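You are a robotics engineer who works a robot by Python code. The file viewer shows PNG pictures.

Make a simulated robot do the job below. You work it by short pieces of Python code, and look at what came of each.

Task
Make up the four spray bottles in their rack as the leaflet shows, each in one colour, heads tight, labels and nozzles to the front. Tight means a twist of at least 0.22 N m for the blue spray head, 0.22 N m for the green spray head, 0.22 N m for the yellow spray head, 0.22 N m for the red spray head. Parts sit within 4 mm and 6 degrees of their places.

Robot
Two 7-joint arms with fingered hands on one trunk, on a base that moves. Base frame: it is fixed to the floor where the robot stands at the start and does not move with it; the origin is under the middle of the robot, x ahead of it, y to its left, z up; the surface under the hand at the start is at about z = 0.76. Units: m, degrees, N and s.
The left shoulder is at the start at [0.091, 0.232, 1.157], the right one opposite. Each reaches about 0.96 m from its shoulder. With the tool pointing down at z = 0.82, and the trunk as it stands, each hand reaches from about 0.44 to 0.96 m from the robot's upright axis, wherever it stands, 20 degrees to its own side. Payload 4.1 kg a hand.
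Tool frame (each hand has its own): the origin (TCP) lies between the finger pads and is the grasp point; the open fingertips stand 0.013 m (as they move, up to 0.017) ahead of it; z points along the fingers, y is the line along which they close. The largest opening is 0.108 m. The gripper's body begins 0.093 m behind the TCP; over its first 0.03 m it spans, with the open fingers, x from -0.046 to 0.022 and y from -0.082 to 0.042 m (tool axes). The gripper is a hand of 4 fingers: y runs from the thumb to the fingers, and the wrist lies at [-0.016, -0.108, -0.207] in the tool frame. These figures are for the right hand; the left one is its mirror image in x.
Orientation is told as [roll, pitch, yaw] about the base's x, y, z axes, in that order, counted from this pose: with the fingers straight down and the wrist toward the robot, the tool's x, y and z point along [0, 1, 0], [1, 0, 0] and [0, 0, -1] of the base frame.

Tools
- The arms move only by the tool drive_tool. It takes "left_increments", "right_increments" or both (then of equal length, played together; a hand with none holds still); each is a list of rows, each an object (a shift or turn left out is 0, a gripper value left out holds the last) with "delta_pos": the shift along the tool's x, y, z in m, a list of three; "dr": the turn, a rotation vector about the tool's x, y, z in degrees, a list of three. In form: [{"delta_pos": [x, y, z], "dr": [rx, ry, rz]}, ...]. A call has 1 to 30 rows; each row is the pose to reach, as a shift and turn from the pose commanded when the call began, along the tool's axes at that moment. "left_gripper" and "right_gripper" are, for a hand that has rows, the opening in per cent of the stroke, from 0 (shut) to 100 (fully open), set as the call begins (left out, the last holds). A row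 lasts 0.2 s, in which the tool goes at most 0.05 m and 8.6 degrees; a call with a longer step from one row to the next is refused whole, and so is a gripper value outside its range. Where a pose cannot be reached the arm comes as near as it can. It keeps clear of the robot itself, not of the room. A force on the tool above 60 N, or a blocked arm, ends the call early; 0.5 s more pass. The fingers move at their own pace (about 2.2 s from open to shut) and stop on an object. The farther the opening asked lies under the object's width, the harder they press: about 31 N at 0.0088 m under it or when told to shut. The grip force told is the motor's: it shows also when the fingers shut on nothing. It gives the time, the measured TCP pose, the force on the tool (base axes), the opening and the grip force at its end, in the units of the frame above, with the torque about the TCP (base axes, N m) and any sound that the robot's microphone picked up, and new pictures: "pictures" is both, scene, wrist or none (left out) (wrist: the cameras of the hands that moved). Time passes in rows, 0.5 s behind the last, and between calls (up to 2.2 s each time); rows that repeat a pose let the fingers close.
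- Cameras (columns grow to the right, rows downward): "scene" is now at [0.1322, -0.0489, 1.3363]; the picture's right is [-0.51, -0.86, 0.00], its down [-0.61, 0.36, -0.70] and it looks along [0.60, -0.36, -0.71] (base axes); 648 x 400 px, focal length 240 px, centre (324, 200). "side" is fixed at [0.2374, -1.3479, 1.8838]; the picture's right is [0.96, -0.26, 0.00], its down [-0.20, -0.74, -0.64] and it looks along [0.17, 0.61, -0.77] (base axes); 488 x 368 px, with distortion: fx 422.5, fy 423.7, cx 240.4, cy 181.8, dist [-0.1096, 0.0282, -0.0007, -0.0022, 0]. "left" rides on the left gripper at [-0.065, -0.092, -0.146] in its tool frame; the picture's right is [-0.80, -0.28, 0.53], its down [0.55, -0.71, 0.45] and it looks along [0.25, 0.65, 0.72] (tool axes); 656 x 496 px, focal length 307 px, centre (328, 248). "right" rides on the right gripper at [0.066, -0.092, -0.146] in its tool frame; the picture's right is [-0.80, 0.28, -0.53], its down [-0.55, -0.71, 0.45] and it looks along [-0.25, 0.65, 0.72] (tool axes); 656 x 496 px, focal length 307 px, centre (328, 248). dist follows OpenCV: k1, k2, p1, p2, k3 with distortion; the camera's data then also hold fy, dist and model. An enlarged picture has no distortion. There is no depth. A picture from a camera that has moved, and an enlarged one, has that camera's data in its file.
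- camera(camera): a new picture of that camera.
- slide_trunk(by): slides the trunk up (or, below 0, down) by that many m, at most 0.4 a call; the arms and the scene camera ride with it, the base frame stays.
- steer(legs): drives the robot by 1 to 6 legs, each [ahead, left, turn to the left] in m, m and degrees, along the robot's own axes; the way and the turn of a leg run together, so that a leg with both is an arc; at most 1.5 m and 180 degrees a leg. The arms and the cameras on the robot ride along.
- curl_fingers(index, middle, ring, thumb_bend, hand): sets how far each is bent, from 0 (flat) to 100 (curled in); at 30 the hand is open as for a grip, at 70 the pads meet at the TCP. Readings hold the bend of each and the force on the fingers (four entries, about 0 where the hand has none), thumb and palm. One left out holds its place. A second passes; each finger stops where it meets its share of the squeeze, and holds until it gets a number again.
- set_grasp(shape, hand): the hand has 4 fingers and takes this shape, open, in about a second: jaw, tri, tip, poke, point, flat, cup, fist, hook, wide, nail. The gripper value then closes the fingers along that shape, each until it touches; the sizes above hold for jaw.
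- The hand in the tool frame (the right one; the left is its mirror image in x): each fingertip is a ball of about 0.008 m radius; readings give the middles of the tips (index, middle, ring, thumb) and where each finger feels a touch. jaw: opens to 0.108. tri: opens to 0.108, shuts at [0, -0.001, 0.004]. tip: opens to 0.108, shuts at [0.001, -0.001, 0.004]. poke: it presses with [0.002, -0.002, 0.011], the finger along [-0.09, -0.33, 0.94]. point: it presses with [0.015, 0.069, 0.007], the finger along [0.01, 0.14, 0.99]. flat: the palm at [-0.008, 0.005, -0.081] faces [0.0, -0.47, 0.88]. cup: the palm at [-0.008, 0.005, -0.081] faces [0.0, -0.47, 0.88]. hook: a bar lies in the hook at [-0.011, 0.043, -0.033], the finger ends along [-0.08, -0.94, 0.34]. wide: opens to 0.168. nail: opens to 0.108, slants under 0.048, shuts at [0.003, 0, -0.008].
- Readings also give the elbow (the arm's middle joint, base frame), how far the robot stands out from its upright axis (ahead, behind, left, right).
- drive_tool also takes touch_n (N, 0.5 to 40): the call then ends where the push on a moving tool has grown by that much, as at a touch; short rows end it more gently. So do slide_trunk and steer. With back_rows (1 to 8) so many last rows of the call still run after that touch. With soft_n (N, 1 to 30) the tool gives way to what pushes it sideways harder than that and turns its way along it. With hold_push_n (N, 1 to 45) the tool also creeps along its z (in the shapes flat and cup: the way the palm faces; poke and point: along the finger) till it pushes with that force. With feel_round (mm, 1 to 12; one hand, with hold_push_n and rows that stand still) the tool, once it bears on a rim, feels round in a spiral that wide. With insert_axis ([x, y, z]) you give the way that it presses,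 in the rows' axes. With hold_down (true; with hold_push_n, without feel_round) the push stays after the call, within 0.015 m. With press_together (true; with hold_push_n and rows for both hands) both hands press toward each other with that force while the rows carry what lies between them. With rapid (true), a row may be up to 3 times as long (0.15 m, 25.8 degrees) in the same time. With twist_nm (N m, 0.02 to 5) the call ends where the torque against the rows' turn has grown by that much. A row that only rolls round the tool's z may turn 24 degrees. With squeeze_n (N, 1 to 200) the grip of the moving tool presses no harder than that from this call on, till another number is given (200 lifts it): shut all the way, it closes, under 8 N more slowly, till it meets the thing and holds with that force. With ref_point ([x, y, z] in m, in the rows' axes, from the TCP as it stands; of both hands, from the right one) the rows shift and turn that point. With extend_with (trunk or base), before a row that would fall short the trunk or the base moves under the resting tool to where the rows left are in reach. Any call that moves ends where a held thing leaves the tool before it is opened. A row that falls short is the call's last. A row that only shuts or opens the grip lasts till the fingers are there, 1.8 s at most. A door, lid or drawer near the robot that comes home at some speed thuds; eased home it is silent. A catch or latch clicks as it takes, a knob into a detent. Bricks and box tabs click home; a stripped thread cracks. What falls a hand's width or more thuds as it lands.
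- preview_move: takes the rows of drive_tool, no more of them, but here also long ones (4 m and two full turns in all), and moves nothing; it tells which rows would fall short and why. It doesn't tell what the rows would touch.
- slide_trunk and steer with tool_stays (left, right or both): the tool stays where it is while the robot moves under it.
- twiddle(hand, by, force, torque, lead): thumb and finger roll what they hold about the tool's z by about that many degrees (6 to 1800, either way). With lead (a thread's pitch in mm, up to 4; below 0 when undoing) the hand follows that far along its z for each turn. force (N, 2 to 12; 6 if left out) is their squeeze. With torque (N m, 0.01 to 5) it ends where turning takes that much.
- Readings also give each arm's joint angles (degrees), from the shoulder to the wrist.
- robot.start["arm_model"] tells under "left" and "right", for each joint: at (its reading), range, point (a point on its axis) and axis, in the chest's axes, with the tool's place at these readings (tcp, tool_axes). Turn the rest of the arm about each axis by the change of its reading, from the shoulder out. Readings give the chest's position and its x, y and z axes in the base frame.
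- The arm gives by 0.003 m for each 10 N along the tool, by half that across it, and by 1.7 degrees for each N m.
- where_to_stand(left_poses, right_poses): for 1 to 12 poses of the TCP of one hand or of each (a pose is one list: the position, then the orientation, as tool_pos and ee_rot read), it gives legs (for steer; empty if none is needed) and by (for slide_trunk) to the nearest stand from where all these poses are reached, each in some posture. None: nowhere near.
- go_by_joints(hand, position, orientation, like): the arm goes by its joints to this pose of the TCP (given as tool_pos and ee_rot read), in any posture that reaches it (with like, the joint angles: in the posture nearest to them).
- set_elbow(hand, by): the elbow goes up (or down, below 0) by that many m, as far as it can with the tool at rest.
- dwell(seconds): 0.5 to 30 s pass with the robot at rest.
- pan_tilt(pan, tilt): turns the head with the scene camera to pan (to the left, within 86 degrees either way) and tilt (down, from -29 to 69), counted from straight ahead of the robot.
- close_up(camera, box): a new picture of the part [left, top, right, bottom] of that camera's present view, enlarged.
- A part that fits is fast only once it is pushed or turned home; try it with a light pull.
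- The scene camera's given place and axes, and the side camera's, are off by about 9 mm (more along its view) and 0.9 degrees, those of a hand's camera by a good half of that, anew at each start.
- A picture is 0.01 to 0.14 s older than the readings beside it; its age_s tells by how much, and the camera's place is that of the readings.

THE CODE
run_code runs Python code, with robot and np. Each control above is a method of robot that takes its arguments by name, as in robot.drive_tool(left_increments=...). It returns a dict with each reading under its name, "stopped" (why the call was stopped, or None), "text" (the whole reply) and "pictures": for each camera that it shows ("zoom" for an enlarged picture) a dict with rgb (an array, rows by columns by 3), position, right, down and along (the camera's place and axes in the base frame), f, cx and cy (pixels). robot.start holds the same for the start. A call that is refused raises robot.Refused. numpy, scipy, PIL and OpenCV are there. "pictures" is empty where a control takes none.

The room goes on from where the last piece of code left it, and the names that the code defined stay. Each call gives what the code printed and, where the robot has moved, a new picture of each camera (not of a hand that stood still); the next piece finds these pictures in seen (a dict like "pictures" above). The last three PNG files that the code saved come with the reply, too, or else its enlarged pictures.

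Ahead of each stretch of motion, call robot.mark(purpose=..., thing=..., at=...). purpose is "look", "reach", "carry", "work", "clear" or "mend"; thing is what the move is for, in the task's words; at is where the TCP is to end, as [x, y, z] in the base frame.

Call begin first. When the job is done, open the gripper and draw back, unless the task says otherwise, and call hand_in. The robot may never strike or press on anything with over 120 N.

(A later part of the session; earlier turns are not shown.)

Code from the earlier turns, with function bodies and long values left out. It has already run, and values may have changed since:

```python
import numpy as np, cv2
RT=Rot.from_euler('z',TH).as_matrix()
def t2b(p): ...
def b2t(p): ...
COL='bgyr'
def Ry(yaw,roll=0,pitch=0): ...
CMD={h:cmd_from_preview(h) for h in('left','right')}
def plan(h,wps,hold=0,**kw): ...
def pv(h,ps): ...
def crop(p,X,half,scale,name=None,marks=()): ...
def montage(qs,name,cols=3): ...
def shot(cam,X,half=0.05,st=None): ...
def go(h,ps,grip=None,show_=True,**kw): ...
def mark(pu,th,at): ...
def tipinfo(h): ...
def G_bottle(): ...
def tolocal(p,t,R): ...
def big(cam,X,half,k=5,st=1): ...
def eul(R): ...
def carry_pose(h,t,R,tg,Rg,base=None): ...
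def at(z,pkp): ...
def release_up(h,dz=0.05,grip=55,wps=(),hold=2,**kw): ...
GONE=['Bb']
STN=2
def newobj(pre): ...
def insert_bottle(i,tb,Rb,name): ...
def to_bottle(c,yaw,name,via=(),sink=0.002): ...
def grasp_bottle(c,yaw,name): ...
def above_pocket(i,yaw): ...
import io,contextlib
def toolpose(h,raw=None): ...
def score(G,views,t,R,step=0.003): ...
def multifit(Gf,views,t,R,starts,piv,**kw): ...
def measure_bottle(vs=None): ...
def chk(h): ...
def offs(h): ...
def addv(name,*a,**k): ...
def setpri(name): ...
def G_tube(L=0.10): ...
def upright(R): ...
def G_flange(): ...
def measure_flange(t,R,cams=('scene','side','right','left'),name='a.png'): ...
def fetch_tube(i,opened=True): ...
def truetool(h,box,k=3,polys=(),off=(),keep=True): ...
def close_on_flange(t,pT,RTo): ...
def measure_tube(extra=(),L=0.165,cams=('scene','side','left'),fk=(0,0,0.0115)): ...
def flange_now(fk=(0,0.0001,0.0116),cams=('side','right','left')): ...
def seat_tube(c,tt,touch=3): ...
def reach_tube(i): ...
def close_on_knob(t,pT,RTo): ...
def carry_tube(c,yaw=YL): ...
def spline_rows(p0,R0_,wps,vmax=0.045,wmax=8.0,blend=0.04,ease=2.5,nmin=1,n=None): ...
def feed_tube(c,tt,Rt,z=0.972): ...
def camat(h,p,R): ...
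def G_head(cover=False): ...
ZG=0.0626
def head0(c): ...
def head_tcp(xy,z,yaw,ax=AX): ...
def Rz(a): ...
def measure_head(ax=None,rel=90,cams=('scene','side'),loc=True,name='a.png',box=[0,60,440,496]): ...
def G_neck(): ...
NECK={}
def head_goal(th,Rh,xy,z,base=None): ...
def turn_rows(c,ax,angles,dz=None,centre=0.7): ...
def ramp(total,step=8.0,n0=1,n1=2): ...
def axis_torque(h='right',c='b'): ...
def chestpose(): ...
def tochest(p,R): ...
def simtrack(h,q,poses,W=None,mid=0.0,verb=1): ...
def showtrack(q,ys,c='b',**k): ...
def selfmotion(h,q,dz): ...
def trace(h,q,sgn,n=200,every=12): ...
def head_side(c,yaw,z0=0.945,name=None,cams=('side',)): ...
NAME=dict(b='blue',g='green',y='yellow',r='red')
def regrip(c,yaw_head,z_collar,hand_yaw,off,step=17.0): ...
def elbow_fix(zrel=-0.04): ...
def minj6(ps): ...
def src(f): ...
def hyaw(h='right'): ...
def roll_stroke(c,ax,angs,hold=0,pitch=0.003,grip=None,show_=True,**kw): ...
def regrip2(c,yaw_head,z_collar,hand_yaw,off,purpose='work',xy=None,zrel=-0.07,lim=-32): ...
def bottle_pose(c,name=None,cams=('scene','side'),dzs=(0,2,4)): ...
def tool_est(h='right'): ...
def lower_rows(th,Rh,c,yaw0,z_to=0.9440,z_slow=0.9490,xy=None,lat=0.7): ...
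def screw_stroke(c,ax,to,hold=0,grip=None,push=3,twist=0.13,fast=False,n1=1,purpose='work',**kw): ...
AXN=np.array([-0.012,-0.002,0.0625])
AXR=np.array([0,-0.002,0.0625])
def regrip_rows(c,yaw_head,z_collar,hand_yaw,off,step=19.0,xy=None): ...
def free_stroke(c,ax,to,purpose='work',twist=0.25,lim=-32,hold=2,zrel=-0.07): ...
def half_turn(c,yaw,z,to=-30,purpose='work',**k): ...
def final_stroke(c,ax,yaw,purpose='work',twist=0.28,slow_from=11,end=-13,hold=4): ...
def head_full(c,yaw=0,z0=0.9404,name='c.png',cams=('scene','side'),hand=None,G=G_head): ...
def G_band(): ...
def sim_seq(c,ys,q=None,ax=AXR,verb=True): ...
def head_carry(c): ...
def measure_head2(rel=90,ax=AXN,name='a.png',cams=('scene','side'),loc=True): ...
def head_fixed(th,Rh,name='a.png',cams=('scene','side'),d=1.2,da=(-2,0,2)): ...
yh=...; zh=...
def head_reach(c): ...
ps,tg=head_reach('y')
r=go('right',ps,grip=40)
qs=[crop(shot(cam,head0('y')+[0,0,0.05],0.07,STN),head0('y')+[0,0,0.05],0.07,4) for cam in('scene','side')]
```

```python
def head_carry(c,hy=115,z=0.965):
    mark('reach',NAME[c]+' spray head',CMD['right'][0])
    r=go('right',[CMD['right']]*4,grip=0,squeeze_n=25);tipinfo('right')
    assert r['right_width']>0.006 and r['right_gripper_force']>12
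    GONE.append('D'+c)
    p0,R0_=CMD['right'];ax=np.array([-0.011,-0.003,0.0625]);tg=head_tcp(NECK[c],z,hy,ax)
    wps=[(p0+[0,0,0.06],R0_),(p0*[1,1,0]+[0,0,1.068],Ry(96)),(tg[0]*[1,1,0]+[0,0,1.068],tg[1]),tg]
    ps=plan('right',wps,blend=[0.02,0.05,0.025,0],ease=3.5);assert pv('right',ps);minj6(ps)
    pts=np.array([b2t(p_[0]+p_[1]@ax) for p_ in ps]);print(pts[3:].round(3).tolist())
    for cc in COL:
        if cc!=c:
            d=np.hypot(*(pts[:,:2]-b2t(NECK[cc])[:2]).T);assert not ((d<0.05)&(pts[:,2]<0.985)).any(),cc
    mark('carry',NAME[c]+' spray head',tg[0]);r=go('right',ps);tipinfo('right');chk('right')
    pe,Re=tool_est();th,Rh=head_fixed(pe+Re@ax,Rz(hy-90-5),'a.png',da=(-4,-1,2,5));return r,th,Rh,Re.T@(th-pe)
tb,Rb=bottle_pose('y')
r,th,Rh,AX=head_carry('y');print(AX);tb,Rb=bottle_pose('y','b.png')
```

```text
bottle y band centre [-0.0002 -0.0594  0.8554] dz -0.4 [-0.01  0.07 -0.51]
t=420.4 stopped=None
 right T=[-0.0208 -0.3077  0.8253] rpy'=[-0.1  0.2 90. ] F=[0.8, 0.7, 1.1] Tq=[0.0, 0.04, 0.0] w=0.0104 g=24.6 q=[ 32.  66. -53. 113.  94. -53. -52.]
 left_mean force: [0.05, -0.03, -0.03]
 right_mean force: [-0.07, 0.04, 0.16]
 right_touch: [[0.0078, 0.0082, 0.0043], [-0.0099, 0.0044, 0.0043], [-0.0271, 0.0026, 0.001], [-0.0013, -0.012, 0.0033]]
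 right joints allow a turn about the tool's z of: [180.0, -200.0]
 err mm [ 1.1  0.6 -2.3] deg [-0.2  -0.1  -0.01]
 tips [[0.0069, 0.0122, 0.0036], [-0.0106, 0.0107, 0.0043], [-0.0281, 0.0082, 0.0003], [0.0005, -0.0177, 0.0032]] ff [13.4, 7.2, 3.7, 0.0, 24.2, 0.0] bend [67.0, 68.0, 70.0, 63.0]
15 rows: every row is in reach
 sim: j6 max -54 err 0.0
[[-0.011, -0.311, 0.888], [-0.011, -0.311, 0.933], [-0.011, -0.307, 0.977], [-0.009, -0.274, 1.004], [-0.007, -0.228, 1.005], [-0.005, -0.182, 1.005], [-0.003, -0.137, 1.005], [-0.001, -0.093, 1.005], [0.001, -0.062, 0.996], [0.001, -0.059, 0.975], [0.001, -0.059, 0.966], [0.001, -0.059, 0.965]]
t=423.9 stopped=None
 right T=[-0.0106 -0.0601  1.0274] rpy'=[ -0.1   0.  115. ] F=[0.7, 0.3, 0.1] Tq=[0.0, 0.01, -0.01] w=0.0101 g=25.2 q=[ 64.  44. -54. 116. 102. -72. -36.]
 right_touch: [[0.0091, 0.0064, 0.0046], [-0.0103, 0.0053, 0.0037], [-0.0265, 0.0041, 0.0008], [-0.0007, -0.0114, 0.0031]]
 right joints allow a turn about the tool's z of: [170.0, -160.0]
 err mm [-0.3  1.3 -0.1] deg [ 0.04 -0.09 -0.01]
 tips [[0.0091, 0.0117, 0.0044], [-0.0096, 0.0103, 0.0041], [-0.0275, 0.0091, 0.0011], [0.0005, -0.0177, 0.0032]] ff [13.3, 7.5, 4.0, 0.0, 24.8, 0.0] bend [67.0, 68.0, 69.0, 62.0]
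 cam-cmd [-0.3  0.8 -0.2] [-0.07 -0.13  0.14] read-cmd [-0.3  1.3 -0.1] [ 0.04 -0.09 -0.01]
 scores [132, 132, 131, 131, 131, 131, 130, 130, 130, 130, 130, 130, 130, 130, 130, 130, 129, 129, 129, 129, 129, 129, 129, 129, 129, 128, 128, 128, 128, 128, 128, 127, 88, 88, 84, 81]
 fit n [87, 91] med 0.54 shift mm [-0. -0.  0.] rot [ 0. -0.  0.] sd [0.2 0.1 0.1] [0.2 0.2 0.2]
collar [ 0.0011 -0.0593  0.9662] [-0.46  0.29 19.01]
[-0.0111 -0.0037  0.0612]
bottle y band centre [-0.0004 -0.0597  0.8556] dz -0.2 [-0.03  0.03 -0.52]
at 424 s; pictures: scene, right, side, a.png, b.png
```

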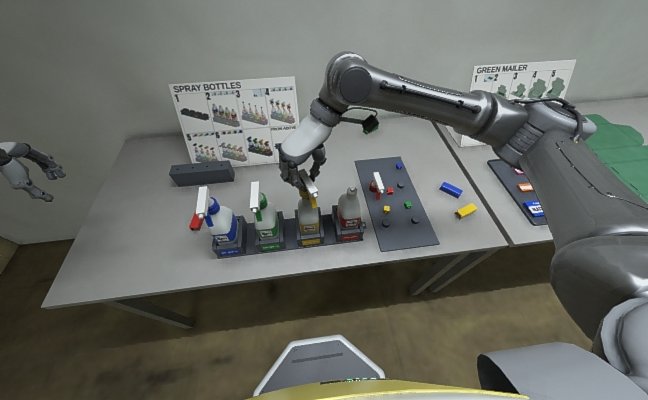

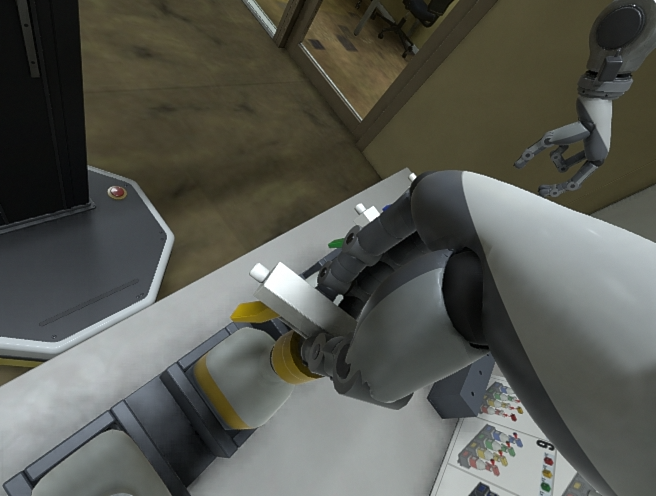

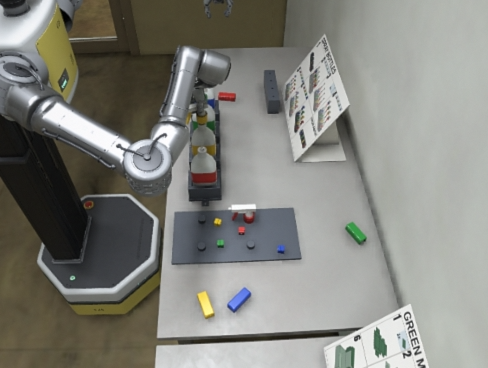

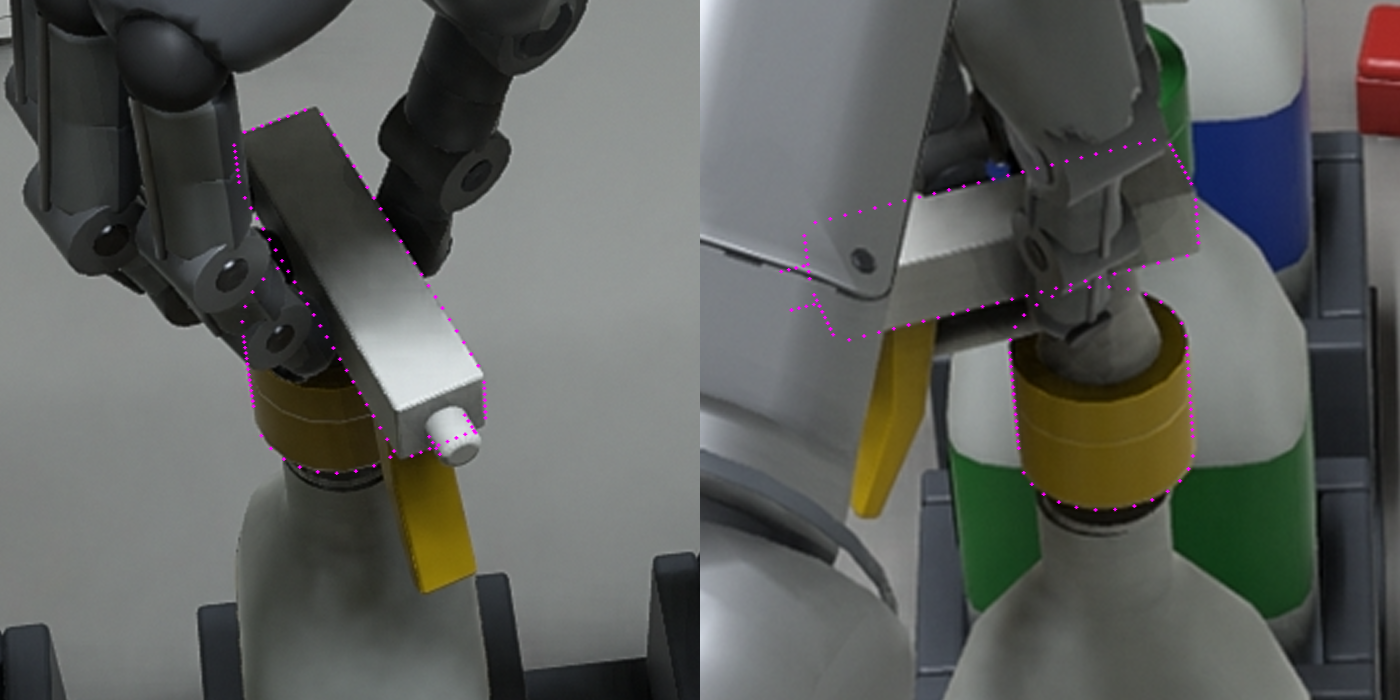

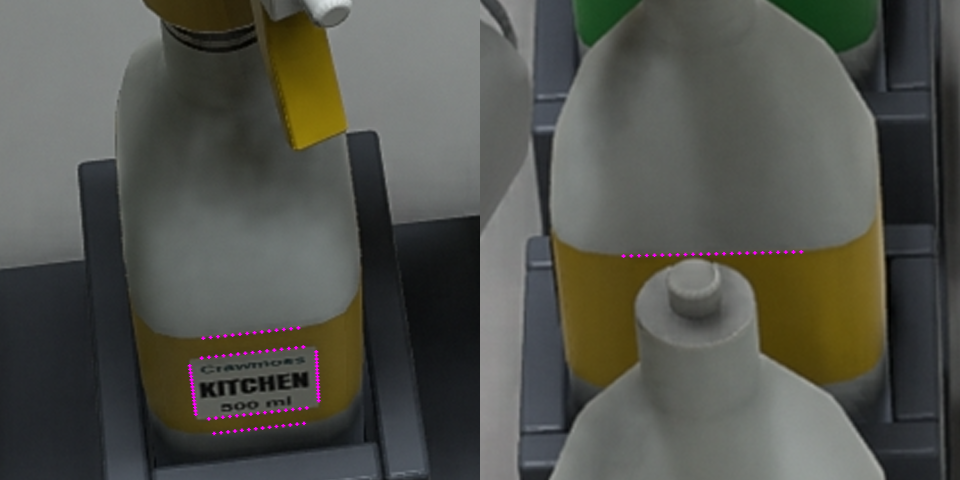

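```python
ps=lower_rows(th,upright(Rh),'y',19.0,lat=0.7,xy=t2b([0.0005,-0.0595,0]));print(len(ps))
mark('carry','yellow spray head',ps[-1][0])
r=go('right',ps,touch_n=4);chk('right')
pe,Re=tool_est();th,Rh=head_fixed(pe+Re@AX,Rz(19),'c.png',da=(0,));tb,Rb=bottle_pose('y')
```

```text
13
t=425.4 stopped=stopped in row 5 (right hand): the force on the tool changed by as much as was asked; the commanded pose now lies on the row's line, as far along as the tool got
 right T=[-0.0107 -0.059   1.0153] rpy'=[ -0.1   0.1 115. ] F=[0.1, 0.4, 1.2] Tq=[-0.05, 0.03, 0.03] w=0.0103 g=24.8 q=[ 63.  44. -55. 116. 101. -72. -37.]
 right_touch: [[0.0099, 0.0065, 0.0044], [-0.0103, 0.0049, 0.0038], [-0.0285, 0.0037, -0.0005], [-0.0019, -0.012, 0.0028]]
 right joints allow a turn about the tool's z of: [170.0, -160.0]
 stopped in row 5 (right hand): the force on the tool changed by as much as was asked; the commanded pose now lies on the row's line, as far along as the tool got
 err mm [0.1 2.5 9.8] deg [-0.05 -0.13 -0.  ]
 cam-cmd [ 0.2  0.7 -0.3] [-0.06 -0.12  0.1 ] read-cmd [ 0.3  2.  -0.8] [-0.05 -0.12  0.  ]
 scores [123, 123, 123, 123, 123, 123, 123, 123, 122]
 fit n [86, 87] med 0.50 shift mm [-0.  0.  0.] rot [0. 0. 0.] sd [0.2 0.1 0.1] [0.2 0.2 0.2]
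collar [ 0.0011 -0.0582  0.9549] [-0.26  0.49 21.11]
bottle y band centre [-0.0002 -0.0597  0.8555] dz -0.3 [-0.02  0.04 -0.53]
at 425 s; pictures: scene, right, side, c.png
```

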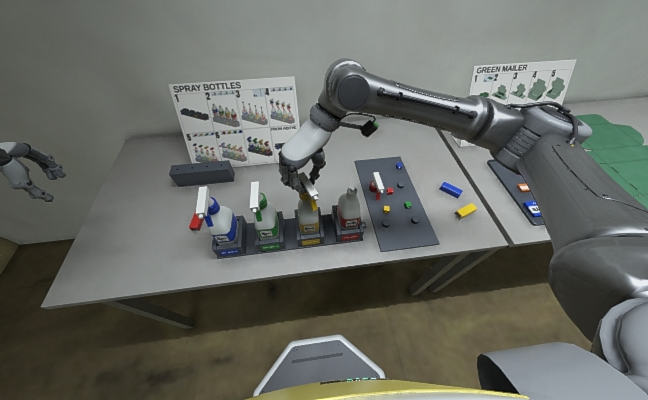

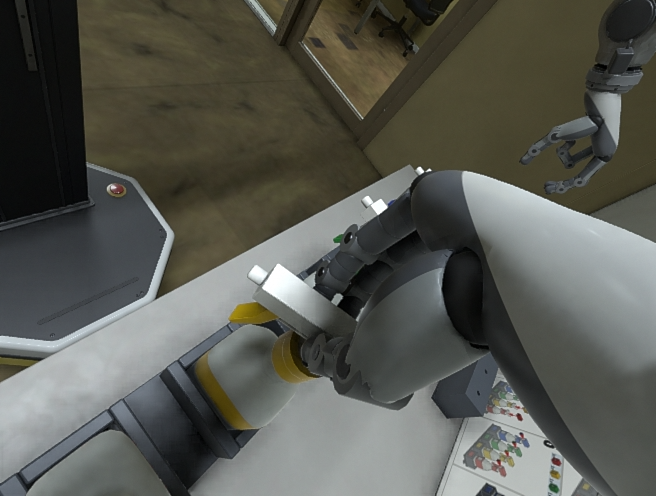

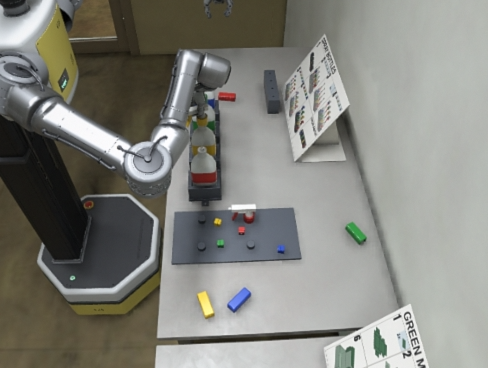

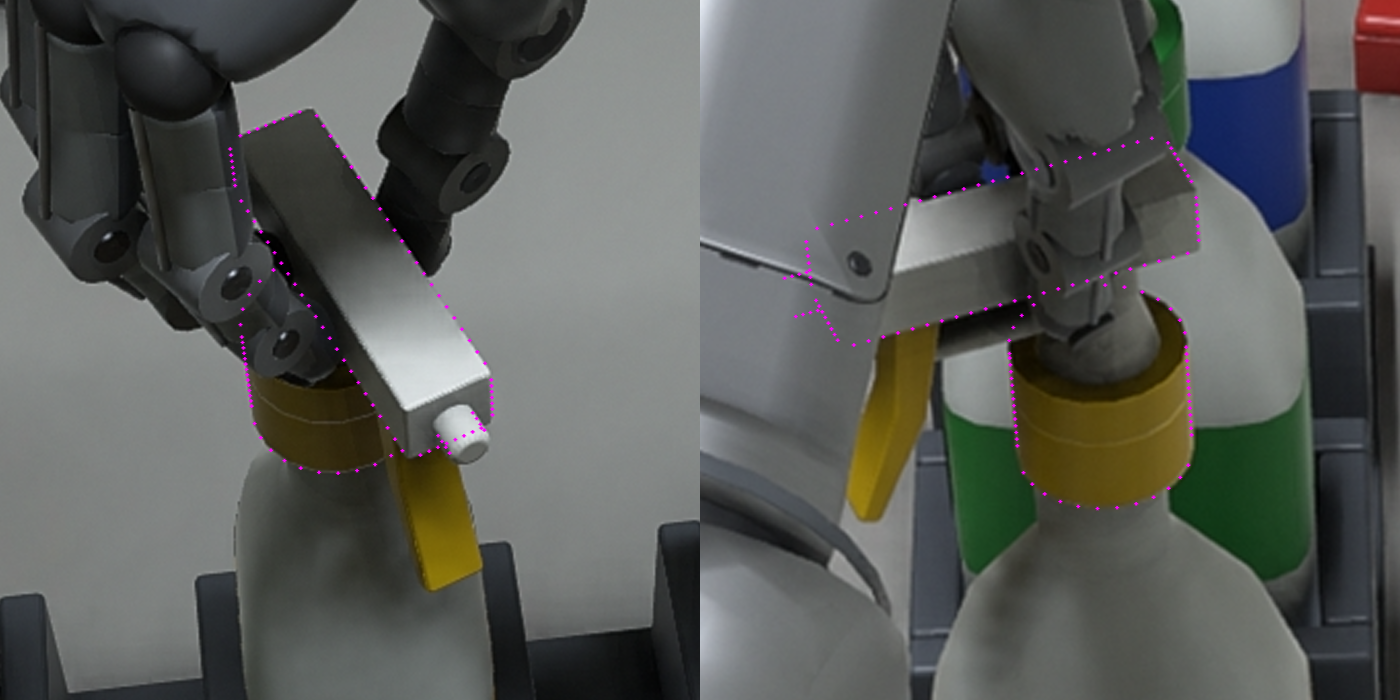

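```python
def recentre_rows(th,Rh,xy,yaw,lift=0.0012):
    Ru=upright(Rh);z=th[2];xy=np.array(xy[:2])
    pts=[(0.6,z+lift),(1,z+lift),(1,z)]+[(1,zz) for zz in np.arange(z-0.002,0.9495,-0.002)]+[(1,0.949)]+[(1,zz) for zz in np.arange(0.9484,0.9438,-0.0006)]
    return [carry_pose('right',th,Ru,list(th[:2]+(xy-th[:2])*u)+[zz],Rz(yaw)) for u,zz in pts]
NECK['y'][:2]=t2b([-0.0001,-0.0597,0])[:2]
ps=recentre_rows(th,Rh,NECK['y'],19.0)
mark('carry','yellow spray head',ps[-1][0])
r=go('right',ps,touch_n=4);chk('right')
pe,Re=tool_est();th,Rh=head_fixed(pe+Re@AX,Rz(19),'c.png',da=(0,));tb,Rb=bottle_pose('y')
```

```text
t=428.6 stopped=stopped in row 14 (right hand): the force on the tool changed by as much as was asked; the commanded pose now lies on the row's line, as far along as the tool got
 right T=[-0.0126 -0.0603  1.0069] rpy'=[ -0.1   0.  113.1] F=[-1.2, -0.5, 0.3] Tq=[-0.02, 0.0, 0.0] w=0.0104 g=26.0 q=[ 62.  44. -56. 117.  99. -71. -35.]
 right_touch: [[0.0088, 0.0076, 0.004], [-0.01, 0.0048, 0.0037], [-0.0264, 0.003, -0.0001], [-0.0017, -0.0121, 0.003]]
 right joints allow a turn about the tool's z of: [170.0, -160.0]
 stopped in row 14 (right hand): the force on the tool changed by as much as was asked; the commanded pose now lies on the row's line, as far along as the tool got
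 err mm [-0.4  1.8  1.5] deg [ 0.04 -0.08  0.22]
 cam-cmd [0.3 1.  0.2] [-0.17 -0.14  0.23] read-cmd [-0.6  2.  -0.8] [ 0.03 -0.07  0.22]
 scores [133, 133, 132, 132, 132, 132, 131, 131, 130]
 fit n [86, 97] med 0.47 shift mm [ 0.  0. -0.] rot [0. 0. 0.] sd [0.1 0.1 0.1] [0.2 0.2 0.2]
collar [-0.     -0.0591  0.9465] [ 0.06  0.11 18.94]
bottle y band centre [-0.0004 -0.0592  0.8559] dz 0.1 [ 0.01  0.25 -0.79]
at 429 s; pictures: scene, right, side, c.png
```

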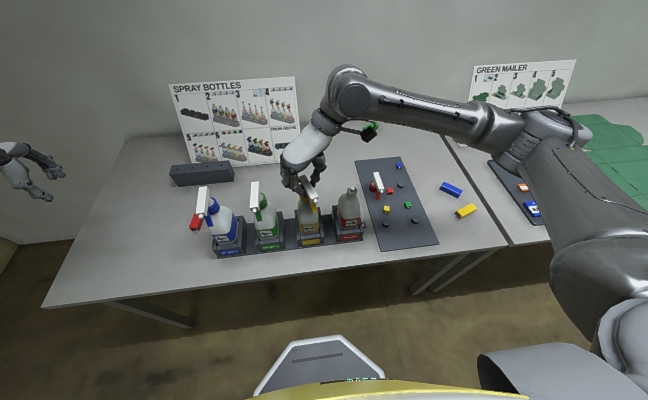

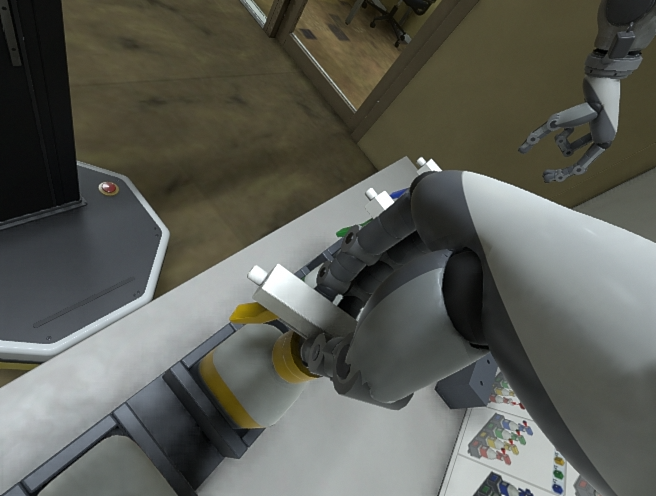

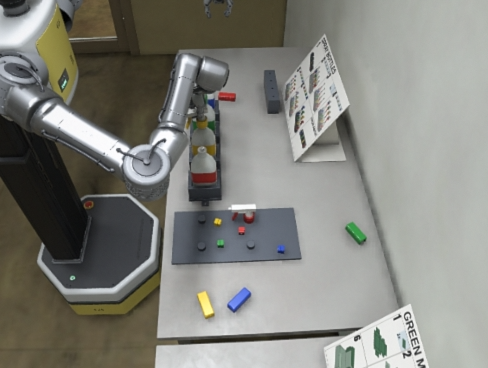

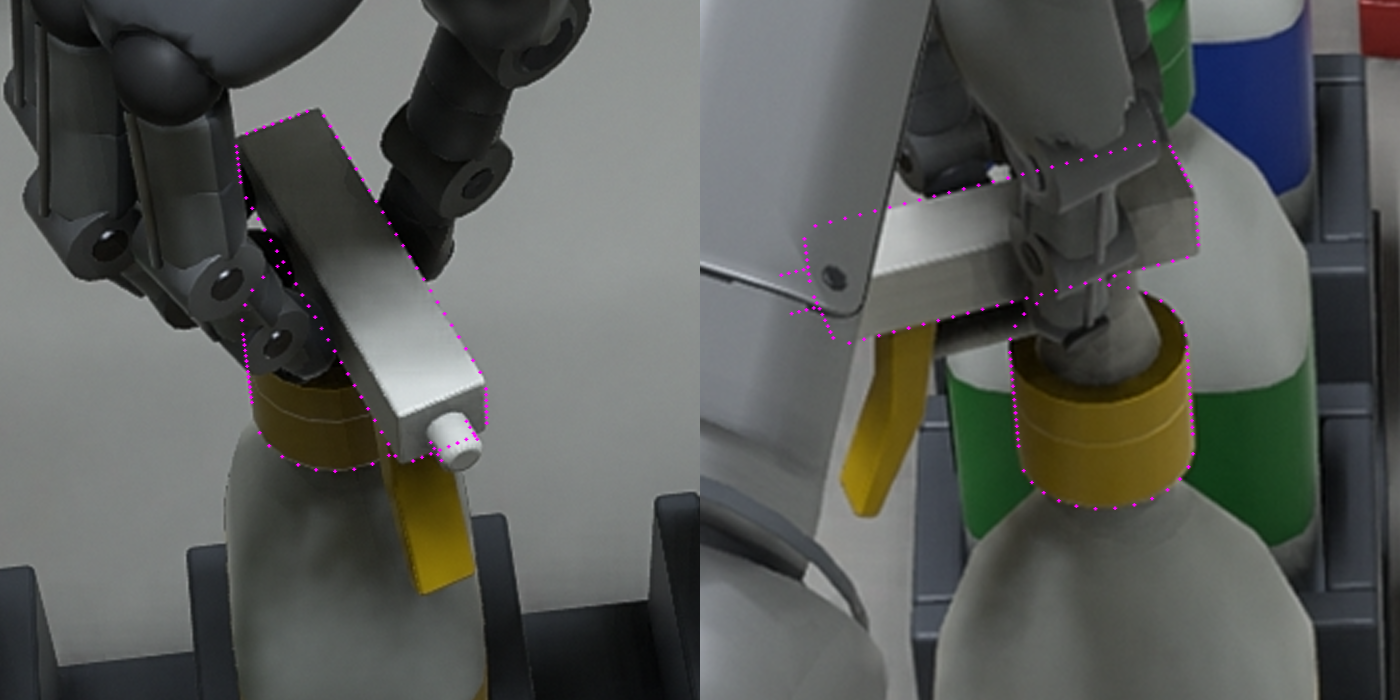

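```python
sim_seq('y',[113,90,60,30,0,-15,0,30,60,90,120,160,120,90,60,30,0,-15])
r=screw_stroke('y',AX,-15)
th,Rh=head_side('y',-15-94,0.9453,'c.png',cams=('side','scene'))
yh,zh=eul(Rh)[2],0.9454
if not r['stopped'] and abs(yh+109)<6:r,yh,zh=half_turn('y',yh,zh,to=-15)
```

```text
y 113 [ 63.  43. -56. 113. 100. -71. -37.] 0.000 [ 0.41 -0.41 -0.08]
   y 90 [ 59.  46. -57. 122.  82. -63.  -9.] 0.000 [ 0.39 -0.44 -0.09]
   y 60 [ 54.  45. -58. 131.  54. -69.  30.] 0.000 [ 0.38 -0.44 -0.13]
   y 30 [ 52.  38. -60. 134.  35. -89.  61.] 0.000 [ 0.38 -0.41 -0.16]
   y 0 [  52.   29.  -62.  132.   26. -113.   87.] 0.000 [ 0.39 -0.35 -0.19]
   y -15 [  66.   32.  -75.  131.   38. -114.  115.] 0.000 [ 0.43 -0.34 -0.1 ]
   y 0 [  66.   38.  -76.  134.   35. -102.  103.] 0.000 [ 0.43 -0.37 -0.09]
   y 30 [ 66.  47. -77. 135.  37. -76.  75.] 0.000 [ 0.41 -0.43 -0.06]
   y 60 [ 70.  53. -79. 131.  53. -52.  42.] 0.000 [ 0.4  -0.45 -0.03]
   y 90 [ 79.  53. -82. 123.  89. -42.  -7.] 0.000 [ 0.41 -0.44  0.02]
   y 120 [ 78.  47. -74. 110. 115. -59. -50.] 0.000 [ 0.43 -0.41  0.01]
   y 160 [ 80.  36. -72.  96. 124. -86. -86.] 0.000 [ 0.46 -0.34 -0.  ]
   y 120 [ 79.  47. -75. 110. 115. -59. -50.] 0.000 [ 0.43 -0.41  0.01]
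   y 90 [ 80.  53. -83. 123.  89. -41.  -7.] 0.000 [ 0.41 -0.44  0.03]
   y 60 [ 72.  53. -81. 131.  53. -51.  43.] 0.000 [ 0.4  -0.45 -0.02]
   y 30 [ 68.  47. -79. 135.  37. -75.  76.] 0.000 [ 0.41 -0.43 -0.06]
   y 0 [  68.   38.  -78.  134.   36. -101.  104.] 0.000 [ 0.43 -0.38 -0.08]
   y -15 [  67.   33.  -76.  132.   39. -113.  117.] 0.000 [ 0.44 -0.35 -0.09]
 sim: j6 max -63 err 0.0
t=432.5 stopped=None
 right T=[ 0.0069 -0.0498  1.005 ] rpy'=[  0.2   0.1 -15.1] F=[-0.8, 0.0, 3.7] Tq=[0.01, 0.02, 0.01] w=0.0103 g=25.4 q=[  63.   29.  -71.  129.   36. -117.  112.]
 right_touch: [[0.0077, 0.0077, 0.0041], [-0.0097, 0.0043, 0.0032], [-0.0277, 0.0043, 0.0001], [-0.0015, -0.0121, 0.0031]]
 right joints allow a turn about the tool's z of: [50.0, -290.0]
 err mm [ 0.5  0.5 -2.7] deg [ 0.24  0.04 -0.11]
 torque 0.011
head y [ 0.0009 -0.0603  0.9474] [  -0.37    0.02 -110.72]
 sim: j6 max -49 err 0.0
20 rows: every row is in reach
t=438.0 stopped=None
 right T=[-0.0013 -0.0599  1.0085] rpy'=[  0.1  -0.1 159.2] F=[-0.2, -0.4, -0.3] Tq=[0.01, 0.0, -0.02] w=0.0387 g=0.1 q=[ 79.  36. -70.  98. 122. -87. -84.]
 right joints allow a turn about the tool's z of: [220.0, -110.0]
 err mm [ 0.7 -0.9  0.3] deg [-0.06  0.13 -0.09]
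 cam-cmd [ 1.5 -0.6  1. ] [-0.15  0.03  0.01] read-cmd [ 0.7 -0.9  0.3] [-0.06  0.13 -0.09]
[0.267, -0.643, 1.2531]
 sim: j6 max -44 err 0.0
t=442.5 stopped=None
 right T=[ 0.0019 -0.0582  1.0081] rpy'=[ -0.3   0.1 -14.7] F=[-0.9, 0.4, 2.2] Tq=[-0.04, 0.01, 0.07] w=0.0087 g=16.0 q=[  74.   35.  -82.  133.   44. -108.  123.]
 right_touch: [[0.0091, 0.0057, 0.0054], [-0.0103, 0.0064, 0.0041], [-0.0268, 0.0072, 0.0005], [0.0001, -0.0115, 0.0043]]
 right joints allow a turn about the tool's z of: [40.0, -100.0]
 err mm [0.  2.  1.4] deg [-0.26  0.17  0.29]
 torque 0.07 [10.5, 3.0, 4.1, 0.1, 18.1, 0.0]
head y [ 0.0005 -0.0582  0.9468] [-0.09  0.19 76.7 ]
 head yaw -283.3 vs nominal 1.7
at 443 s; pictures: scene, right, side, c.png
```

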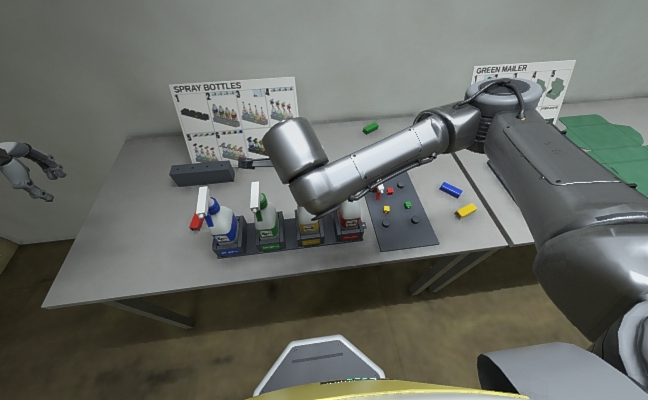

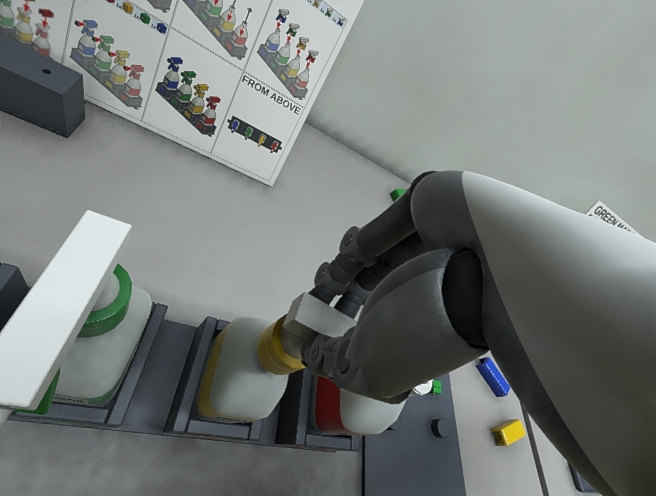

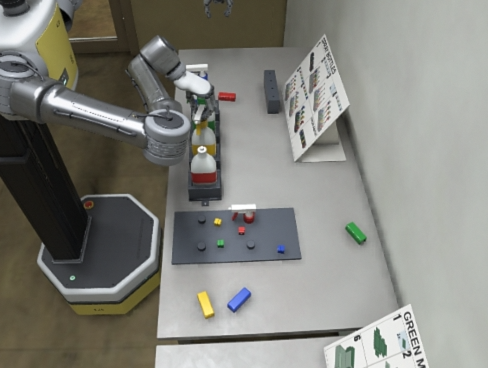

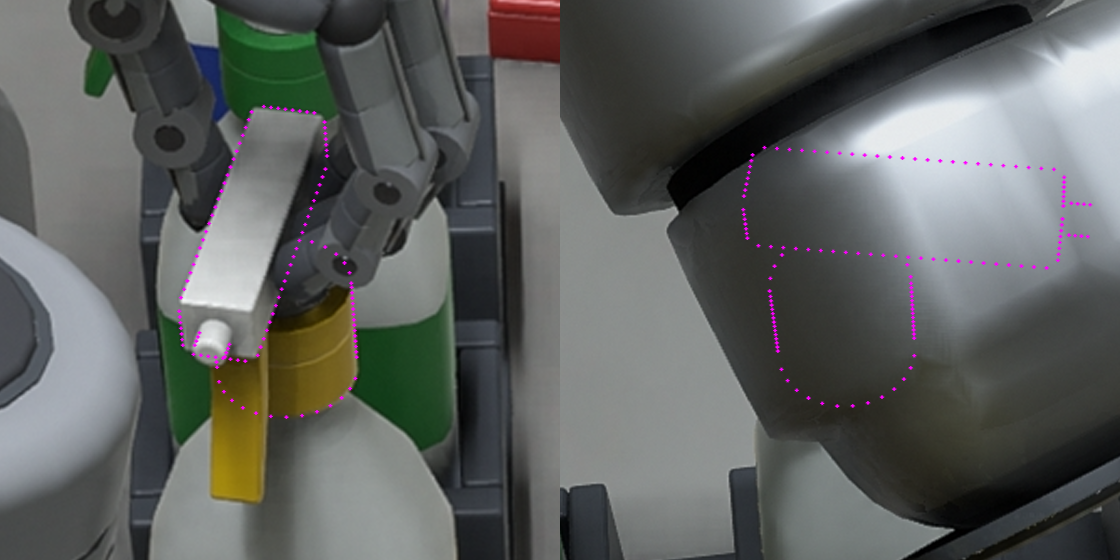

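```python
def head_hand(c,yaw,z0,name='a.png',cams=('side',)):
    X=np.array([NECK[c][0],NECK[c][1],z0]);vs=[shot('right',X+[0,0,0.035],0.06,STN)]+[shot(cam,X+[0,0,0.035],0.055,STN) for cam in cams]
    with contextlib.redirect_stdout(io.StringIO()):
        t,R=multifit(G_head,vs,X,Rz(yaw),[(0,dy,dz,0,0,da) for dz in(-1.5,1.5) for dy in(-2,0,2,4) for da in(-2,2)],piv=(0,0,0),sp=0.002,sr=(0.7,0.7,4),rads=(3,2,1.5,1,0.7),name=name,half=0.07,scale=4,ctr=(0,0,0.03))
    print('head',c,b2t(t),eul(R));return t,R
t,R=head_hand('y',76.7,0.944);tb,Rb=bottle_pose('y','b.png',cams=('side','right'))
```

```text
head y [ 0.0006 -0.0575  0.9454] [-0.43  1.28 76.98]
bottle y band centre [-0.0001 -0.0597  0.8588] dz 3.1 [ 0.02  0.02 -0.82]
at 443 s; pictures: a.png, b.png
```

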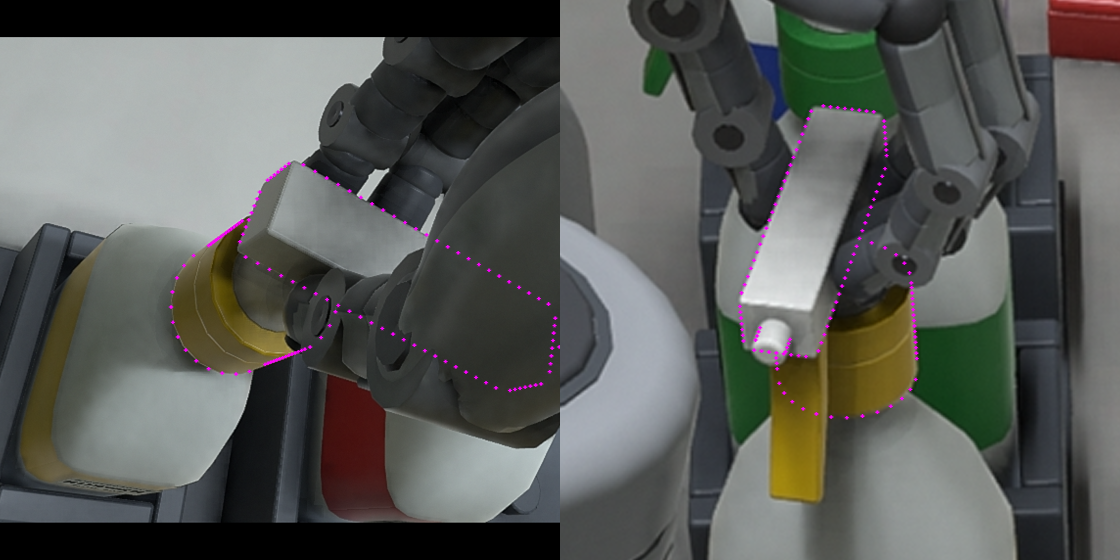

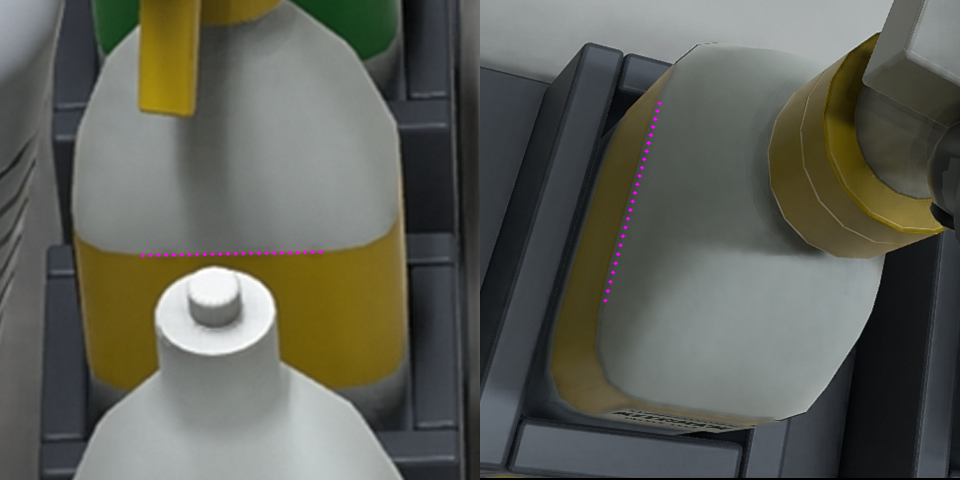

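```python
def half_turn(c,yaw,z,to=-30,purpose='work',**k):
    hy=(yaw+90-(hyaw()+90))%180+hyaw()+90;normal=abs((hy-yaw-90+180)%360-180)<45
    regrip2(c,yaw,z,hy,0.012 if normal else 0.0,purpose)
    t,R=head_side(c,yaw,z,'b.png',cams=('side','scene'));print(' free z %.4f expected %.4f'%(t[2],z));assert abs(t[2]-z)<0.0017
    r=free_stroke(c,AXN if normal else AXR,to,purpose,**k)
    y2=yaw-(hy-hyaw());z2=z-(hy-hyaw())/360*0.003
    t,R=head_side(c,y2,z2,'c.png',cams=('side',));d=(eul(R)[2]-y2+180)%360-180
    print(' head yaw',round(y2+d,1),'vs nominal',round(d,1));return r,(y2+d if abs(d)<8 else y2),z2
r,yh,zh=half_turn('y',yh,zh,to=-15)
if not r['stopped']:r,yh,zh=half_turn('y',yh,zh,to=-20,twist=0.16)
print(yh,zh)
```

```text
sim: j6 max -39 err 0.0
20 rows: every row is in reach
t=448.1 stopped=None
 right T=[-0.0037 -0.0696  1.0062] rpy'=[ -0.2   0.  166.7] F=[-1.4, 0.4, 0.3] Tq=[-0.03, 0.0, 0.02] w=0.0386 g=0.1 q=[ 83.  36. -75.  97. 126. -87. -92.]
 right joints allow a turn about the tool's z of: [220.0, -110.0]
 err mm [ 1.1  1.4 -0.5] deg [ 0.19 -0.05 -0.01]
 cam-cmd [ 2.2  1.2 -0.5] [ 0.08 -0.19  0.07] read-cmd [ 1.1  1.4 -0.5] [ 0.19 -0.05 -0.01]
[0.272, -0.6376, 1.275]
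head y [ 0.     -0.06    0.9436] [-0.11  0.08 77.45]
 free z 0.9436 expected 0.9439
 sim: j6 max -36 err 0.0
t=454.4 stopped=None
 right T=[ 0.0048 -0.0473  1.0065] rpy'=[  0.1  -0.1 -15. ] F=[-0.8, -0.3, 2.8] Tq=[0.02, 0.01, 0.05] w=0.0121 g=15.8 q=[  79.   34.  -86.  131.   46. -105.  126.]
 right_touch: [[0.0087, 0.0074, 0.0044], [-0.0102, 0.0066, 0.0036], [-0.0271, 0.0059, 0.0002], [-0.0011, -0.0108, 0.0037]]
 right joints allow a turn about the tool's z of: [40.0, -100.0]
 err mm [-0.2  1.3  1.3] deg [ 0.07 -0.12 -0.01]
 torque 0.051 [7.7, 5.4, 2.4, 0.1, 15.9, 0.1]
head y [ 0.0012 -0.0597  0.9465] [  -0.52   -0.21 -107.88]
 head yaw -467.9 vs nominal -2.9
 sim: j6 max -33 err 0.0
20 rows: every row is in reach
t=460.1 stopped=None
 right T=[-0.0026 -0.0568  1.0051] rpy'=[ -0.2   0.1 161.8] F=[0.3, -0.3, 0.0] Tq=[0.0, 0.02, -0.02] w=0.0375 g=0.0 q=[ 84.  36. -76.  97. 126. -84. -89.]
 right joints allow a turn about the tool's z of: [70.0, -110.0]
 err mm [-0.5  2.3 -0.1] deg [ 0.16 -0.16 -0.33]
 cam-cmd [1.4 1.7 0.7] [ 0.11 -0.1  -0.07] read-cmd [-0.5  2.3 -0.1] [ 0.16 -0.16 -0.33]
[0.273, -0.6343, 1.2759]
head y [ 0.0001 -0.0603  0.9419] [  -0.04   -0.33 -106.59]
 free z 0.9419 expected 0.9424
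 sim: j6 max -33 err 0.0
t=464.7 stopped=None
 right T=[ 0.0003 -0.0605  1.0037] rpy'=[  0.2   0.  -20.3] F=[-0.9, -0.6, 1.6] Tq=[-0.04, 0.02, 0.06] w=0.0109 g=15.9 q=[  80.   35.  -88.  132.   49. -106.  132.]
 right_touch: [[0.0084, 0.0069, 0.0036], [-0.01, 0.007, 0.0045], [-0.0277, 0.0049, 0.0012], [0.0003, -0.0113, 0.0033]]
 right joints allow a turn about the tool's z of: [40.0, -100.0]
 err mm [-1.5 -0.1 -0. ] deg [ 0.19 -0.07 -0.31]
 torque 0.06 [8.2, 5.2, 2.6, 0.0, 16.0, 0.1]
head y [ 0.0011 -0.0597  0.9444] [ 0.29  0.39 68.2 ]
 head yaw -651.8 vs nominal -1.8
-651.8 0.9409158333333333
at 465 s; pictures: scene, right, side, b.png, c.png
```

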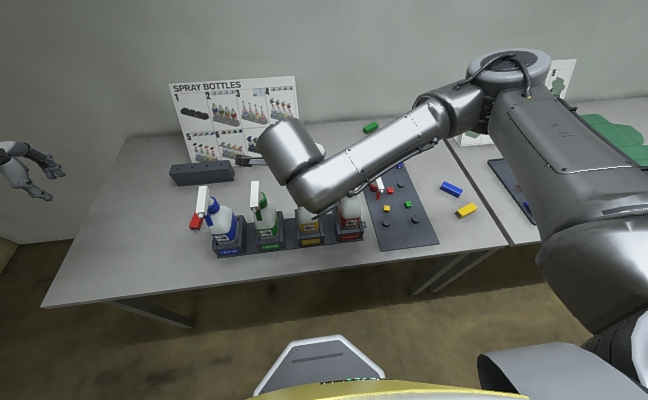

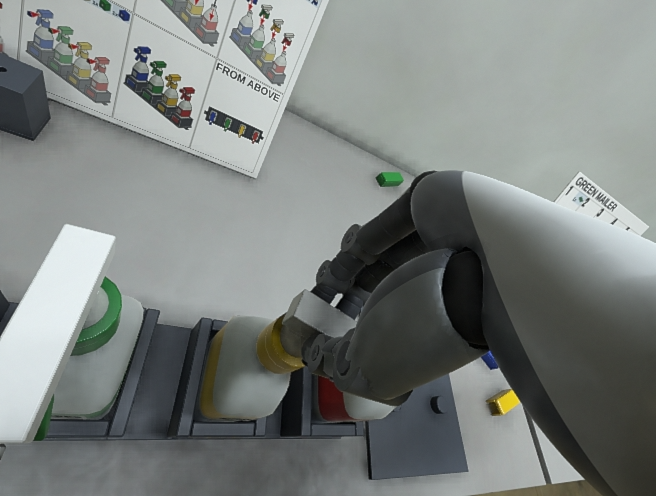

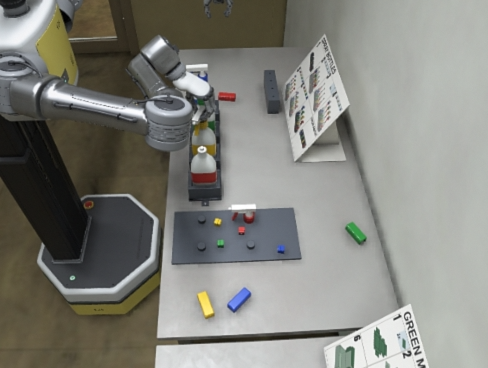

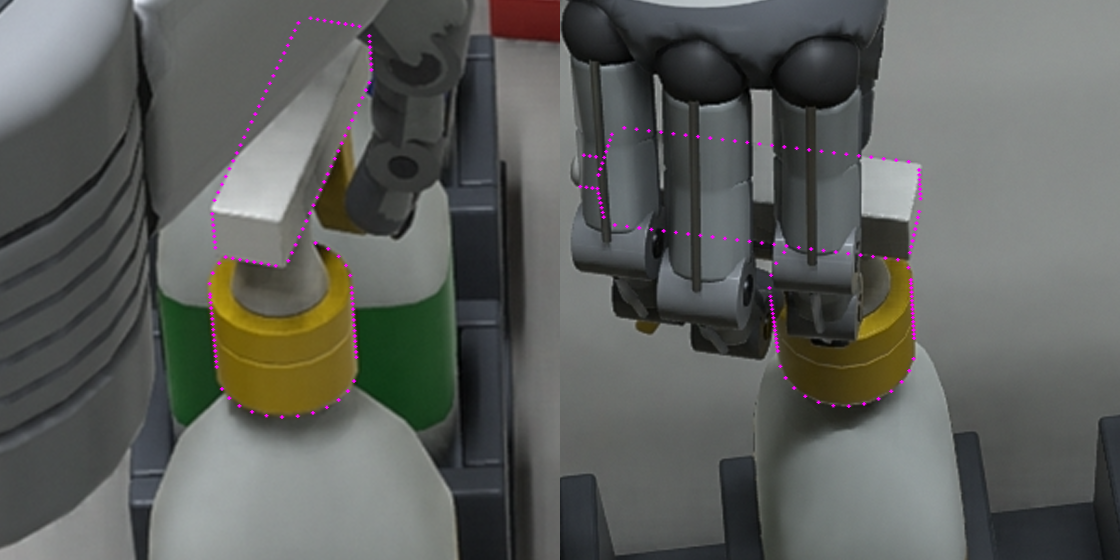

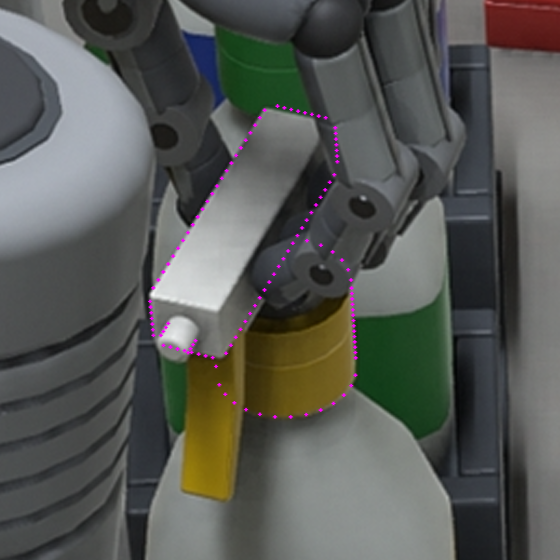

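```python
regrip2('y',68.4,0.9408,158.4,0.012)
r,t,R=final_stroke('y',AXN,68.4,twist=0.30,slow_from=6,end=-15)
```

```text
sim: j6 max -28 err 0.0
 elbow [72.4, 32.9, -80.3, 131.5, 44.2, -112.6, 126.2] [0.2626, -0.6355, 1.1937]
 sim: j6 max -39 err 0.0
20 rows: every row is in reach
t=471.2 stopped=None
 right T=[-0.0064 -0.0691  1.0022] rpy'=[  0.1  -0.3 158.3] F=[0.8, 1.2, 0.1] Tq=[-0.02, 0.01, 0.03] w=0.0372 g=0.1 q=[ 82.  38. -74.  99. 125. -83. -86.]
 right joints allow a turn about the tool's z of: [220.0, -120.0]
 err mm [ 0.   1.  -1.4] deg [ 0.02  0.32 -0.11]
 cam-cmd [0.5 1.1 0.4] [-0.12  0.17 -0.01] read-cmd [ 0.   1.  -1.4] [ 0.02  0.32 -0.11]
[0.2623, -0.6504, 1.2729]
 sim: j6 max -37 err 0.0
t=478.3 stopped=stopped in row 21 (right hand): the torque grew by the amount asked; the commanded pose is now the measured one
 right T=[-0.011  -0.0563  1.0034] rpy'=[ 0.1  0.2 84.7] F=[0.1, -0.8, -0.2] Tq=[-0.04, 0.03, 0.27] w=0.0091 g=25.1 q=[ 83.  54. -89. 127.  78. -37.   8.]
 right_touch: [[0.0095, 0.0059, 0.0042], [-0.0089, 0.0073, 0.0052], [-0.0285, 0.008, 0.0], [0.0001, -0.0121, 0.0031]]
 right joints allow a turn about the tool's z of: [140.0, -190.0]
 stopped in row 21 (right hand): the torque grew by the amount asked; the commanded pose is now the measured one
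 err mm [ 0.3 -1.5  0.5] deg [-0.18  0.13  9.09]
 tips [[0.0086, 0.0107, 0.0042], [-0.0085, 0.0124, 0.0052], [-0.0281, 0.0127, -0.0002], [-0.0005, -0.0174, 0.0029]] ff [10.2, 7.8, 4.7, 0.1, 23.8, 0.0] bend [68.0, 66.0, 66.0, 63.0]
 torque 0.27 24 [ 4.5 12.1 19.7 27.2 34.8 42.4 49.9 57.5 62.4 64.8 66.6 68.4 70.2 72.  73.8 75.6 77.4 79.2 81.  82.8]
head y [-0.0005 -0.0585  0.94  ] [-0.32 -0.33 -1.77]
bottle y band centre [-0.0004 -0.0592  0.856 ] dz 0.3 [-0.18 -0.12 -1.55]
at 478 s; pictures: scene, right, side, c.png, a.png
```

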